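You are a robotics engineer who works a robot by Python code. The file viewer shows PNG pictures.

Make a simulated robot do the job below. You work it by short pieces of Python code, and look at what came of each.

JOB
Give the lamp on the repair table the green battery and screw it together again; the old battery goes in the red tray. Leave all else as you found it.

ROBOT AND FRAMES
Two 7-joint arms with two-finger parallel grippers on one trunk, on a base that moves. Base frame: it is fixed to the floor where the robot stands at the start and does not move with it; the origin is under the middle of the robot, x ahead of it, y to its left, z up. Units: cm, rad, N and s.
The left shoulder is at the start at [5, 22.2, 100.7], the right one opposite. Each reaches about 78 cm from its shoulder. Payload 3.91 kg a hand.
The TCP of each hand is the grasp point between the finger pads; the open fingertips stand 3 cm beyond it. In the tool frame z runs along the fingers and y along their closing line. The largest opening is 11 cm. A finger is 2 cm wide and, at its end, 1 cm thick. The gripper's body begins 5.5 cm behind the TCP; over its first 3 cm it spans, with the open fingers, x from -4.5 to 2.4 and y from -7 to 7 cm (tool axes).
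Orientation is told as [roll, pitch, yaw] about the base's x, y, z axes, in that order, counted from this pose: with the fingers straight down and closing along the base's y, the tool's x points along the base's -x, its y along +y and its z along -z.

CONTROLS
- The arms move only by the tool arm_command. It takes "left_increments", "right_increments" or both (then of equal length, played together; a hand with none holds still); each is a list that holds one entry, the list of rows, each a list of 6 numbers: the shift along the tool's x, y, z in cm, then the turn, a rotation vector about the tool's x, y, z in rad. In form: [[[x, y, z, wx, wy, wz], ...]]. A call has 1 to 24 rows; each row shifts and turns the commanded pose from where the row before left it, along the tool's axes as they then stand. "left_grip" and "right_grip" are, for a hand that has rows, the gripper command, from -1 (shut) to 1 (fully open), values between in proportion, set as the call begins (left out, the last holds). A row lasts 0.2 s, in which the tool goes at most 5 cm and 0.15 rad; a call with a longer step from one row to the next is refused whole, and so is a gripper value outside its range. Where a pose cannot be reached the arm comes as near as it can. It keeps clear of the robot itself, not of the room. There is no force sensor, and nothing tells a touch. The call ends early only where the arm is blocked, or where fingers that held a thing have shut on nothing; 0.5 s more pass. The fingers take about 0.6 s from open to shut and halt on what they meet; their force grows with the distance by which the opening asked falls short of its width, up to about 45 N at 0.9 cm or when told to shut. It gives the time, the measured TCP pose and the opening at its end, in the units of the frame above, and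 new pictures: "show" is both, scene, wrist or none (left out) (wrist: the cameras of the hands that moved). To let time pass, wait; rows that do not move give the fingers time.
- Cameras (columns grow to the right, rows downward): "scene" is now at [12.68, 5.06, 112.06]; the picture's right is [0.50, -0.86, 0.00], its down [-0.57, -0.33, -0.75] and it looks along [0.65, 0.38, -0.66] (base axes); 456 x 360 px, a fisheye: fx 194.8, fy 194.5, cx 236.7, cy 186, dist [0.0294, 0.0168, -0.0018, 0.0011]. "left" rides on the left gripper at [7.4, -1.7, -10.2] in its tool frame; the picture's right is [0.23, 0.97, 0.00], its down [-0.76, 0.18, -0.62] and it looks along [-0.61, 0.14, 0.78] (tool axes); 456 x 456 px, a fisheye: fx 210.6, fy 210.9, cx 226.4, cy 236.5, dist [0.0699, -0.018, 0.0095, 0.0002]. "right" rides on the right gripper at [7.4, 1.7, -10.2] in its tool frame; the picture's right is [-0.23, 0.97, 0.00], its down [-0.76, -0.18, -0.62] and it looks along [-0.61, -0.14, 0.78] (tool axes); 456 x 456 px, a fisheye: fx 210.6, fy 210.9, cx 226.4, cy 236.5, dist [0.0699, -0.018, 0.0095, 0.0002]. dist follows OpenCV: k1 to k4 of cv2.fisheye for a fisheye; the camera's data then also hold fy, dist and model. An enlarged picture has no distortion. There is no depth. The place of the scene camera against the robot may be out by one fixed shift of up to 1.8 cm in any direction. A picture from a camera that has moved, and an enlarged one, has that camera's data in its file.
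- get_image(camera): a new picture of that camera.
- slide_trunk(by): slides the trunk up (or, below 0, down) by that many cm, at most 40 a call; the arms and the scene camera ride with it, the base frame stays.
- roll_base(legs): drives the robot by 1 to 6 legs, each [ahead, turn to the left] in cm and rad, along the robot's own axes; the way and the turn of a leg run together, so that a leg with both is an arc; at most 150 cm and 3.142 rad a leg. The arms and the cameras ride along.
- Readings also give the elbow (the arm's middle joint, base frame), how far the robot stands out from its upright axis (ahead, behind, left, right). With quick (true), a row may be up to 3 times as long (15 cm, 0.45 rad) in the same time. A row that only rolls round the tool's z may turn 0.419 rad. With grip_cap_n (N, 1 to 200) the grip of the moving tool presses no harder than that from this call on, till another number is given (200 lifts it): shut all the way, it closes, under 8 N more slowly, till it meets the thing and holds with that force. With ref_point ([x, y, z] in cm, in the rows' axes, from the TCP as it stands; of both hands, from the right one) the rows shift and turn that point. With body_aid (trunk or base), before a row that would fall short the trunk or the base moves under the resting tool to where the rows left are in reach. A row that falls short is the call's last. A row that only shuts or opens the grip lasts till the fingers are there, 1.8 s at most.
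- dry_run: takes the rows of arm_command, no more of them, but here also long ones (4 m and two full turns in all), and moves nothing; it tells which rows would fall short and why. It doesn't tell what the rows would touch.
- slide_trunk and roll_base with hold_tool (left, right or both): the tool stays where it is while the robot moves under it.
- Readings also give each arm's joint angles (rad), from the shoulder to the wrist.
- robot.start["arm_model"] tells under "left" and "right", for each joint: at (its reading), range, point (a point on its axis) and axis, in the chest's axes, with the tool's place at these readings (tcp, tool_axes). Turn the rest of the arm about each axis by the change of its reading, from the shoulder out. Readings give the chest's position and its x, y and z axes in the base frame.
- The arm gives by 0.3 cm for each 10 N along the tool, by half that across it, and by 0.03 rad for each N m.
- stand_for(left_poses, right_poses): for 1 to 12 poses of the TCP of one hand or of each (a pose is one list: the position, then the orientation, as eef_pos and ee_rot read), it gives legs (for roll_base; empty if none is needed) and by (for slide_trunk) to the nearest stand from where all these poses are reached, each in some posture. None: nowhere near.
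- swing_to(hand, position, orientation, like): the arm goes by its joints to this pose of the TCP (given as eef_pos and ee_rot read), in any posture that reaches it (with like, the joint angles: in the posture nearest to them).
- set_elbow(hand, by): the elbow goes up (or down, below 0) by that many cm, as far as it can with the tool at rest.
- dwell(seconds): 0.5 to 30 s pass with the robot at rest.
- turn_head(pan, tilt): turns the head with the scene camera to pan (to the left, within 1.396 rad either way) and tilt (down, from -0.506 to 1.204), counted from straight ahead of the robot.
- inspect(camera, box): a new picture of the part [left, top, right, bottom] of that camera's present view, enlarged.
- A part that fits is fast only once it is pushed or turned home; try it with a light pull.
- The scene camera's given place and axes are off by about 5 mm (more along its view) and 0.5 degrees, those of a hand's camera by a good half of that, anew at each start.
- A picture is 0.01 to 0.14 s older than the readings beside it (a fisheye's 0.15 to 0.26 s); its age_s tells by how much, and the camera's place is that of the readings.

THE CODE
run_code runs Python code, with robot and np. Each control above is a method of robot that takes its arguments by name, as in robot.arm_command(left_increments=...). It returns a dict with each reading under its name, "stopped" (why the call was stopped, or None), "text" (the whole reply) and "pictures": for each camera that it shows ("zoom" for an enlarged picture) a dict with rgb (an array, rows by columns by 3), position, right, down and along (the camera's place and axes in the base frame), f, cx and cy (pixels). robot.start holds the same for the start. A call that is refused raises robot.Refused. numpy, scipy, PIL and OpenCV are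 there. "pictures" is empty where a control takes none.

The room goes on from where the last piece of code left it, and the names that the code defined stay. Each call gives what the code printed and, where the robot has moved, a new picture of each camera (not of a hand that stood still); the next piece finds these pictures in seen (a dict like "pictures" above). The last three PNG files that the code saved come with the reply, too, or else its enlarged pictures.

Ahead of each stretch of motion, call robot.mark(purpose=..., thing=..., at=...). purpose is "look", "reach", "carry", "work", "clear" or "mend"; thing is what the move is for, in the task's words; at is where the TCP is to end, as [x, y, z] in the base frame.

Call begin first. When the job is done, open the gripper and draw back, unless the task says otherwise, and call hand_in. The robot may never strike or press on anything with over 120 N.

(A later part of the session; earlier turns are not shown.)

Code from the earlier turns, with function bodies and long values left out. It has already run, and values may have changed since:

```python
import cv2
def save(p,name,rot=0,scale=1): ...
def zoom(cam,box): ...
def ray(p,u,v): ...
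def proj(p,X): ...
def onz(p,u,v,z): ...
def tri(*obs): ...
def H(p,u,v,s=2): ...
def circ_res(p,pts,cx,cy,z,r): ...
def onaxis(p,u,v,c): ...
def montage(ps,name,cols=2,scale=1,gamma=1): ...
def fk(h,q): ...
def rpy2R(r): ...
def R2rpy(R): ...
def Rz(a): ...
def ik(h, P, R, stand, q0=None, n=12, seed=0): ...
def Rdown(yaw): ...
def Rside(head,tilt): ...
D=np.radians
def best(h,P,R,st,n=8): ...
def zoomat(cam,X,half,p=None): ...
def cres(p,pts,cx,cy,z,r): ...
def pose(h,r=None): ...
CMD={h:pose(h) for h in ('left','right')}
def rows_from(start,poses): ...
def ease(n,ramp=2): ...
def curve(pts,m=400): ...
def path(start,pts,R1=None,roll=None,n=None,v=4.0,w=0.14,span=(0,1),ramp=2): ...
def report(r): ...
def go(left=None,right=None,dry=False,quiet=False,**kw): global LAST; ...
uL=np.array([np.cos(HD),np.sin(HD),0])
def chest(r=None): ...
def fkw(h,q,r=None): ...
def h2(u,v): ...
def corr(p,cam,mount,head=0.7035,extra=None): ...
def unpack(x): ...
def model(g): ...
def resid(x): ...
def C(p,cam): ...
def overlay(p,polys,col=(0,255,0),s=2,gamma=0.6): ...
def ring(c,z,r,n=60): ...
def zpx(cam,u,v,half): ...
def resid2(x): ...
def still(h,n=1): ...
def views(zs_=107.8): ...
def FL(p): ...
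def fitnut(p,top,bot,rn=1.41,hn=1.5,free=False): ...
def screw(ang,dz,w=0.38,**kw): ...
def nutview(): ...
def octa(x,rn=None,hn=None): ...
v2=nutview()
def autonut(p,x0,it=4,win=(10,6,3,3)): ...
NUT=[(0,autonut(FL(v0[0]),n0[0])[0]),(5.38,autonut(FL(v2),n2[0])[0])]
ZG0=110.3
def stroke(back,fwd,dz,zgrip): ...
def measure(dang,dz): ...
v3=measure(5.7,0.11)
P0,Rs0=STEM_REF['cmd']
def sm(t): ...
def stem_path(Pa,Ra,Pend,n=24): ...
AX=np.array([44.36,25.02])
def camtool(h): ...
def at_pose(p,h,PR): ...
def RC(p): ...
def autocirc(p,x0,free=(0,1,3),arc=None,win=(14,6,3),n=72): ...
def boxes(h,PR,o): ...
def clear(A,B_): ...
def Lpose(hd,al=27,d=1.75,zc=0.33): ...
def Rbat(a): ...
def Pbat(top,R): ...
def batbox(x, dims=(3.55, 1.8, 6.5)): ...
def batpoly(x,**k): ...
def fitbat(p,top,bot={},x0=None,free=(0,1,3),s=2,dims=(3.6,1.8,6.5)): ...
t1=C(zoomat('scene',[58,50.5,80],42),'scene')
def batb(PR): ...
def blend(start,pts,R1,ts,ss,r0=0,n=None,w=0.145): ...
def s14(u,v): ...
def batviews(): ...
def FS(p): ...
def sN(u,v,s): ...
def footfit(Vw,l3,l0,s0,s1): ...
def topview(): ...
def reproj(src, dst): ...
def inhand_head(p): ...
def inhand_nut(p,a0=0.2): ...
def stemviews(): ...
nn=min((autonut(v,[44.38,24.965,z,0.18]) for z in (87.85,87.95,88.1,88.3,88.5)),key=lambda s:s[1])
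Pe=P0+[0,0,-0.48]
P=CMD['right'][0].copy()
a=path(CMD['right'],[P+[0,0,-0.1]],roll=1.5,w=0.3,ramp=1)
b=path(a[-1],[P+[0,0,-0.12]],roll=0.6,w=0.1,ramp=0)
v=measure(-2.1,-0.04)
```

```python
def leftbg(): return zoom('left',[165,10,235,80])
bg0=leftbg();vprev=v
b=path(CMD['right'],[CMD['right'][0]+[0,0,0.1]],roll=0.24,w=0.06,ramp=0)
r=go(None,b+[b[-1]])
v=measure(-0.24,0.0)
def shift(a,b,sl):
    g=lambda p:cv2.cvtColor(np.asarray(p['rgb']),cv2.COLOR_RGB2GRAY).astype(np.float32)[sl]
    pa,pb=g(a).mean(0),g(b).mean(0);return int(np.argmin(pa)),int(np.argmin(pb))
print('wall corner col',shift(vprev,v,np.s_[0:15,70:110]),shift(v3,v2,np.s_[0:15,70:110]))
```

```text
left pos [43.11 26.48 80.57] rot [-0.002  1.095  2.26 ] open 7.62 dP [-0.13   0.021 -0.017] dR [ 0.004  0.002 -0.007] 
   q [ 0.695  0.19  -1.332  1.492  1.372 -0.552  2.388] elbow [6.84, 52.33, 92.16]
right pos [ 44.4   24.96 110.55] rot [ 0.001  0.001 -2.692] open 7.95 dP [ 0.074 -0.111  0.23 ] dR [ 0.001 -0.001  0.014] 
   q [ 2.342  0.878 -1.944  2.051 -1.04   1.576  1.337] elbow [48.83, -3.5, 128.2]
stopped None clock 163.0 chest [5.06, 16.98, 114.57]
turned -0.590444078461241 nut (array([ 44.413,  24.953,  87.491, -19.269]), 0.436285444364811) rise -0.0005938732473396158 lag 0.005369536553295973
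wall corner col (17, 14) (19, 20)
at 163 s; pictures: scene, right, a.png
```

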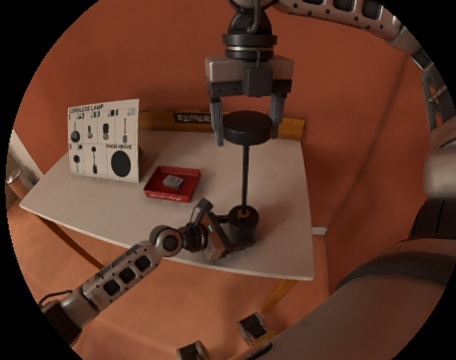

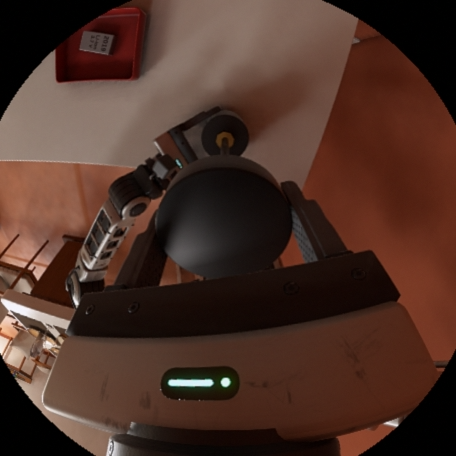

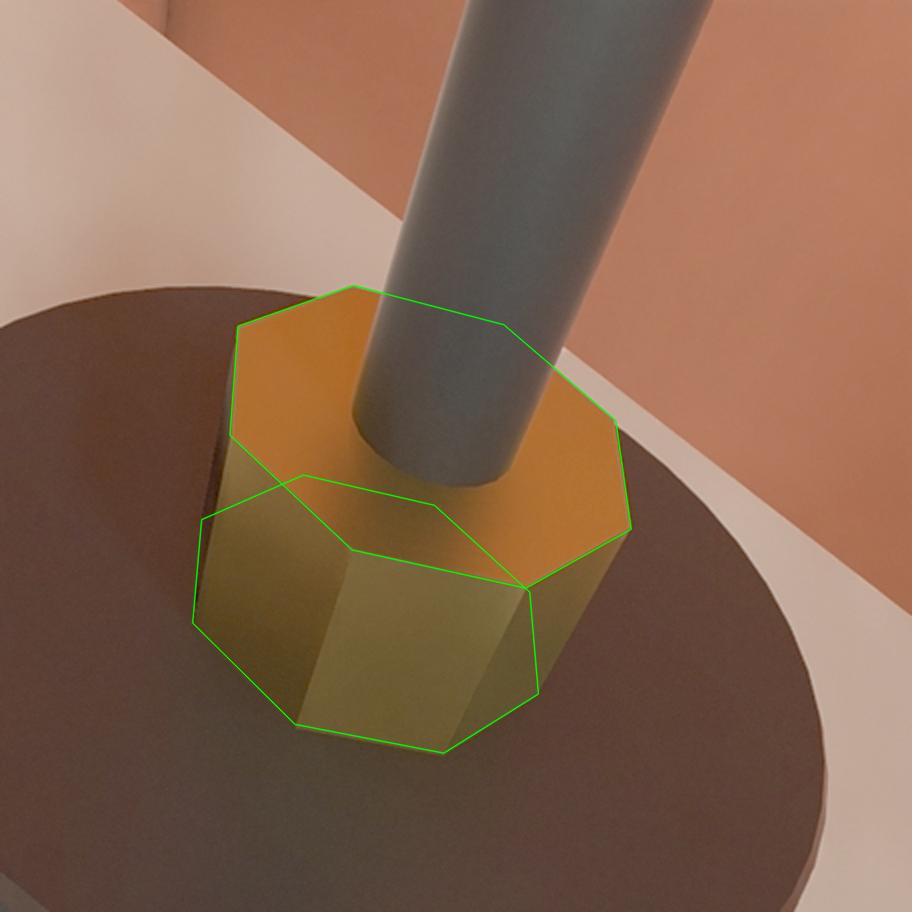

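```python
vprev=v
b=path(CMD['right'],[CMD['right'][0]],roll=0.55,w=0.07,ramp=0)
r=go(None,b+[b[-1]])
v=measure(-0.55,0.0)
print('wall corner col',shift(vprev,v,np.s_[0:15,60:110]))
```

```text
left pos [43.2  26.33 80.67] rot [-0.004  1.101  2.24 ] open 7.62 dP [-0.04  -0.129  0.083] dR [ 0.    -0.002 -0.025] 
   q [ 0.696  0.188 -1.332  1.485  1.405 -0.56   2.349] elbow [7.04, 52.44, 92.23]
right pos [ 44.43  24.93 110.53] rot [0.    0.001 3.056] open 7.94 dP [ 0.104 -0.141  0.21 ] dR [ 0.001 -0.001  0.029] 
   q [ 2.407  0.862 -2.021  2.053 -1.016  1.538  1.847] elbow [48.19, -3.53, 129.55]
stopped None clock 165.0 chest [5.07, 16.97, 114.57]
turned -1.140444078461241 nut (array([ 44.412,  24.965,  87.494, -19.401]), 0.48036604696132473) rise 0.0021875313776007488 lag 0.36808686280886516
wall corner col (24, 11)
at 165 s; pictures: scene, right, a.png
```

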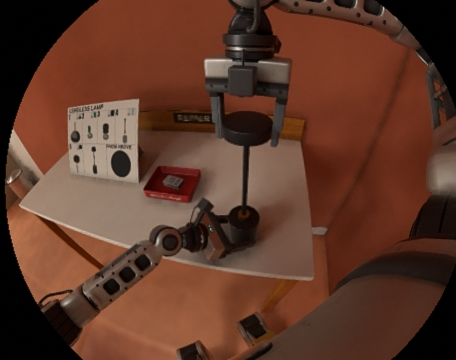

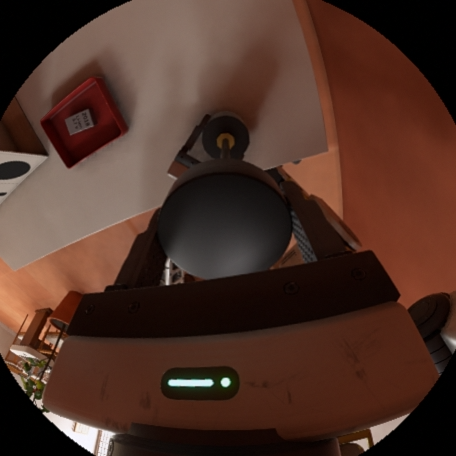

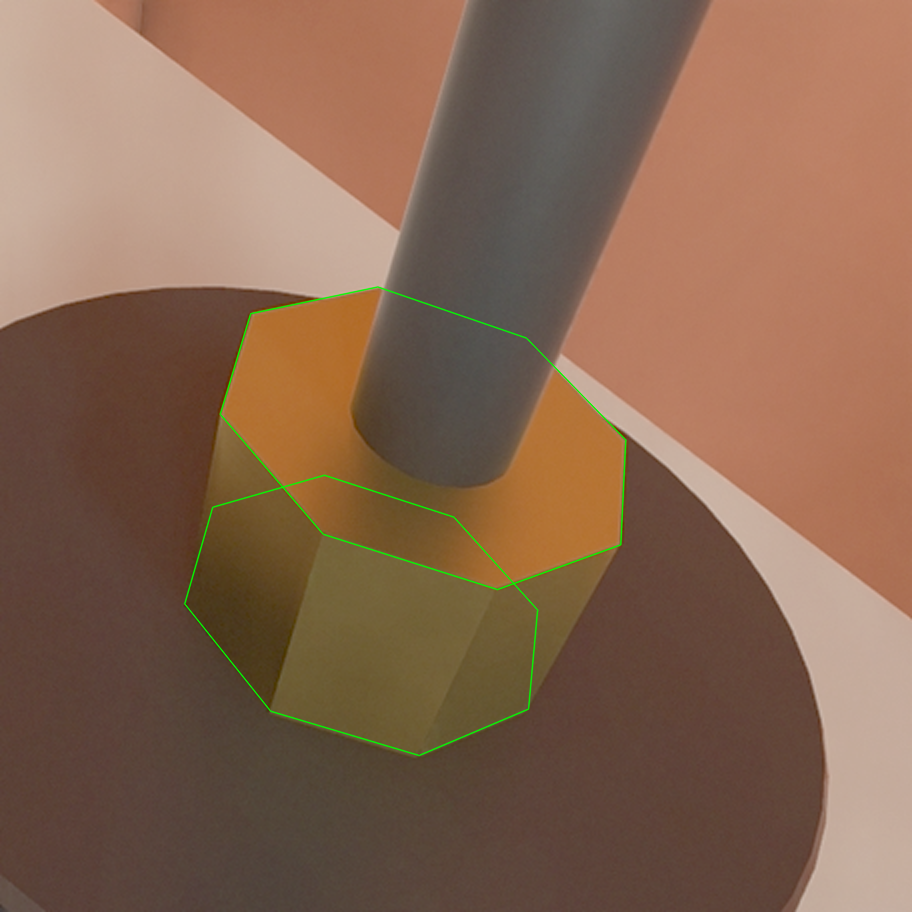

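```python
robot.mark(purpose='work',thing='check the stem with a light pull',at=[float(x) for x in CMD['right'][0]+[0,0,0.45]])
b=path(CMD['right'],[CMD['right'][0]+[0,0,0.45]],roll=-0.028,n=2)
r=go(None,b+[b[-1]]*2)
v=measure(0.0,0.0)
```

```text
left pos [43.24 26.4  80.73] rot [-0.008  1.101  2.247] open 7.62 dP [-0.    -0.059  0.143] dR [ 0.001 -0.004 -0.015] 
   q [ 0.695  0.19  -1.332  1.494  1.379 -0.552  2.377] elbow [6.67, 52.35, 92.27]
right pos [ 44.39  25.   110.65] rot [0.    0.001 3.066] open 7.93 dP [ 0.064 -0.071 -0.12 ] dR [ 0.001 -0.001  0.011] 
   q [ 2.407  0.862 -2.016  2.051 -1.016  1.543  1.838] elbow [48.28, -3.65, 129.38]
stopped None clock 166.1 chest [5.08, 16.97, 114.57]
turned -1.140444078461241 nut (array([ 44.42 ,  24.955,  87.492, -19.407]), 0.4388272893953233) rise -1.951295007529552e-05 lag 0.00586977458033644
at 166 s; pictures: scene, a.png
```

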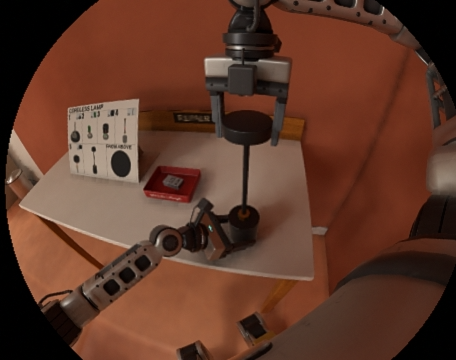

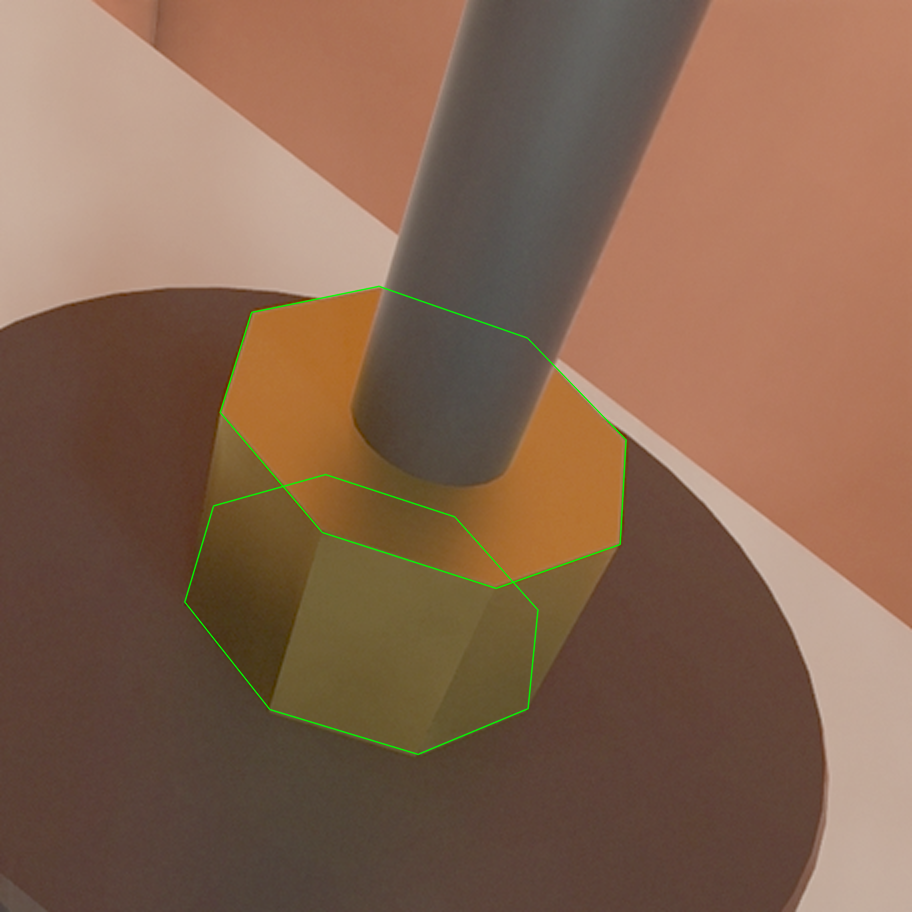

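```python
Pa,Ra=CMD['right']
robot.mark(purpose='clear',thing='lamp head',at=[float(x) for x in Pa+[3,-6,12]])
rp=[(Pa+[0,0,-0.2],Ra)]*3+path((Pa+[0,0,-0.2],Ra),[Pa+[0,0,6],Pa+[0,0,10],Pa+[3,-6,12]],v=3)
d=go(None,rp,dry=True);assert 'every row' in d['text']
r=go(None,rp,right_grip=1,grip_cap_n=200,quiet=True)
Pl=CMD['left'][0];Pend=Pl-14*uL+[0,0,8]
robot.mark(purpose='clear',thing='lamp base',at=[float(x) for x in Pend])
lp=still('left',2)+path(CMD['left'],[Pl-5*uL+[0,0,2],Pend],v=3)
r=go(lp,None,left_grip=1,grip_cap_n=200)
f1=zoomat('left',[*AX,83],55);f2=zoomat('scene',[*AX,97],75);f3=C(zoomat('scene',[58,50.5,80],42),'scene');f4=C(zoomat('scene',[*AX,109.5],32),'scene')
print('head top',autocirc(f4,[44.35,25.1,110.8,4.0],free=(0,1,3),arc=(D(-85),D(100))))
montage([f1,f2,f3,t1],'a.png',2,1.3,0.6)
```

```text
11 rows: every row is in reach
left pos [34.22 37.05 88.57] rot [-0.005  1.099  2.264] open 10.99 dP [-0.021 -0.133 -0.017] dR [ 0.002 -0.001 -0.   ] 
   q [ 0.731  0.66  -1.189  1.953  1.55  -0.672  2.409] elbow [-3.6, 60.97, 96.84]
right pos [ 47.33  18.91 122.93] rot [-0.001  0.002  3.058] open 10.99 dP [ 0.004 -0.161  0.16 ] dR [ 0.002 -0.002  0.003] 
   q [ 2.599  0.944 -1.916  1.794 -0.883  1.932  1.662] elbow [45.93, -7.7, 130.28]
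stopped None clock 171.4 chest [5.05, 16.96, 114.57]
head top (array([ 44.666,  25.246, 110.8  ,   3.987]), 0.011822167878727807)
at 171 s; pictures: scene, right, left, a.png
```

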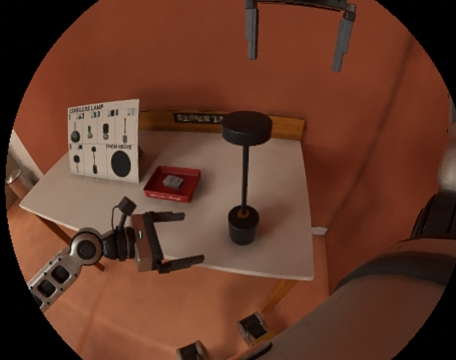

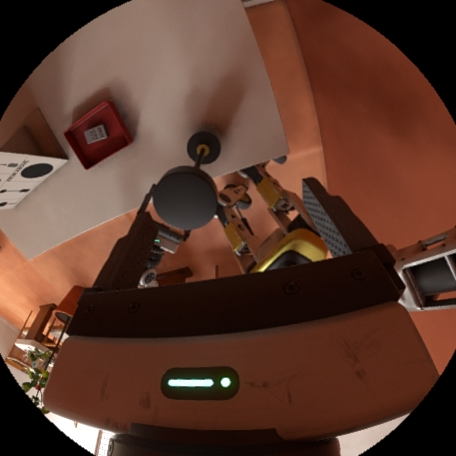

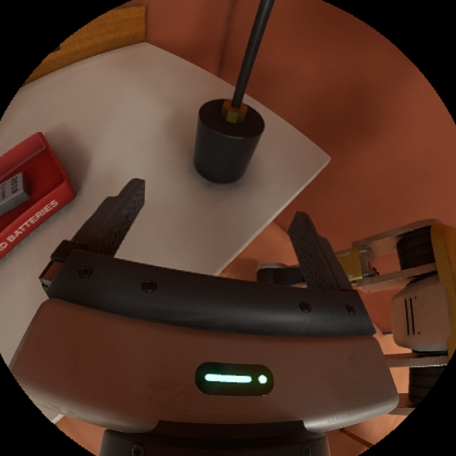

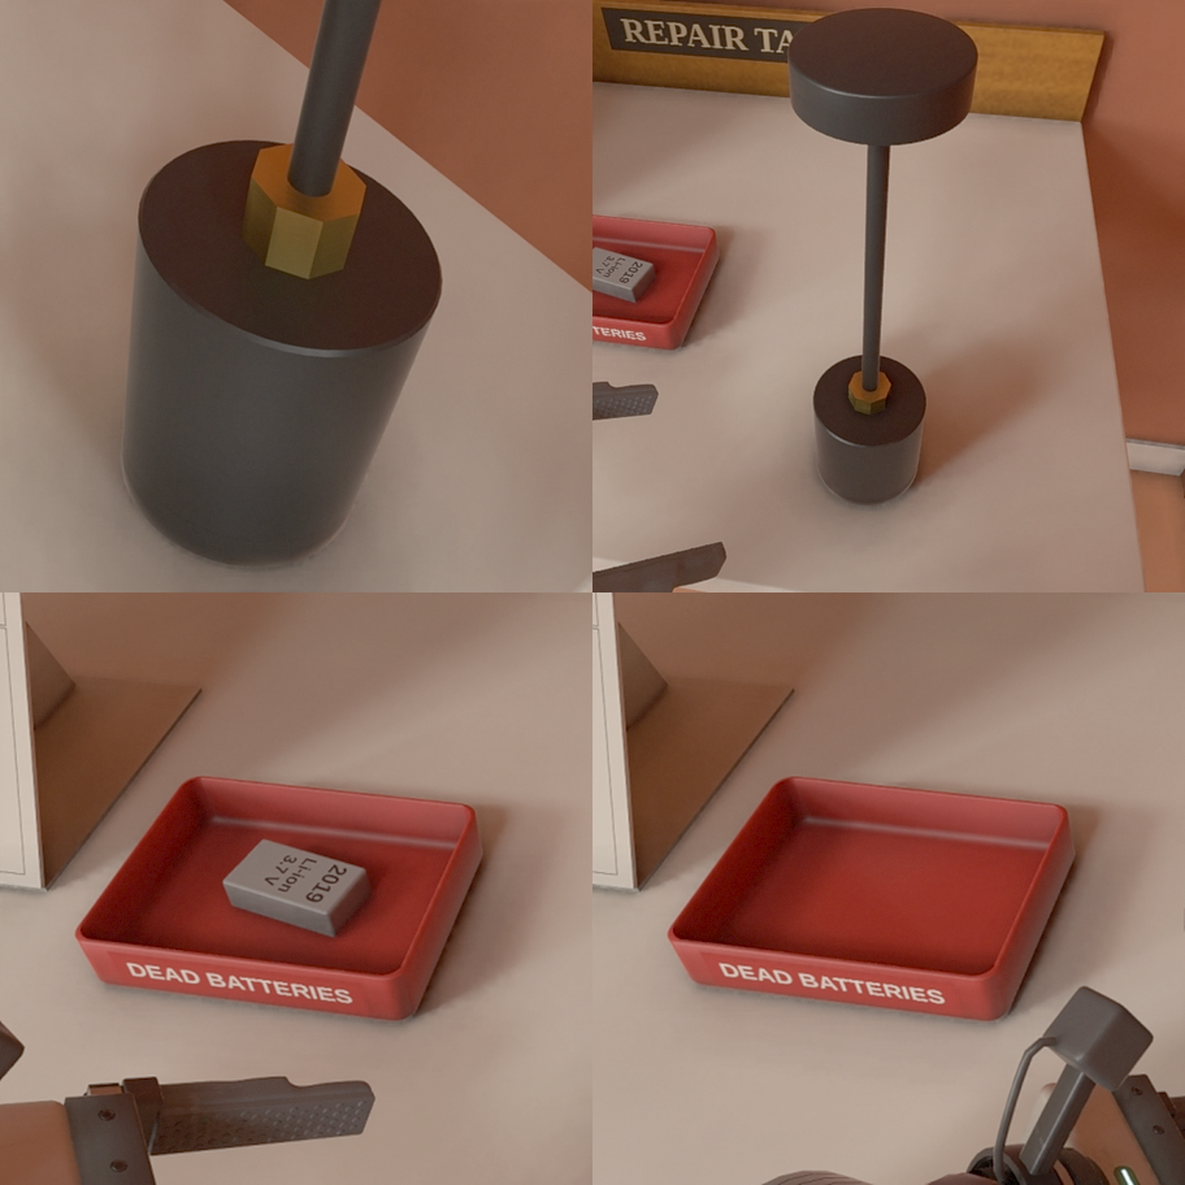

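Request:
hand_in()

```text
Handed in.
```

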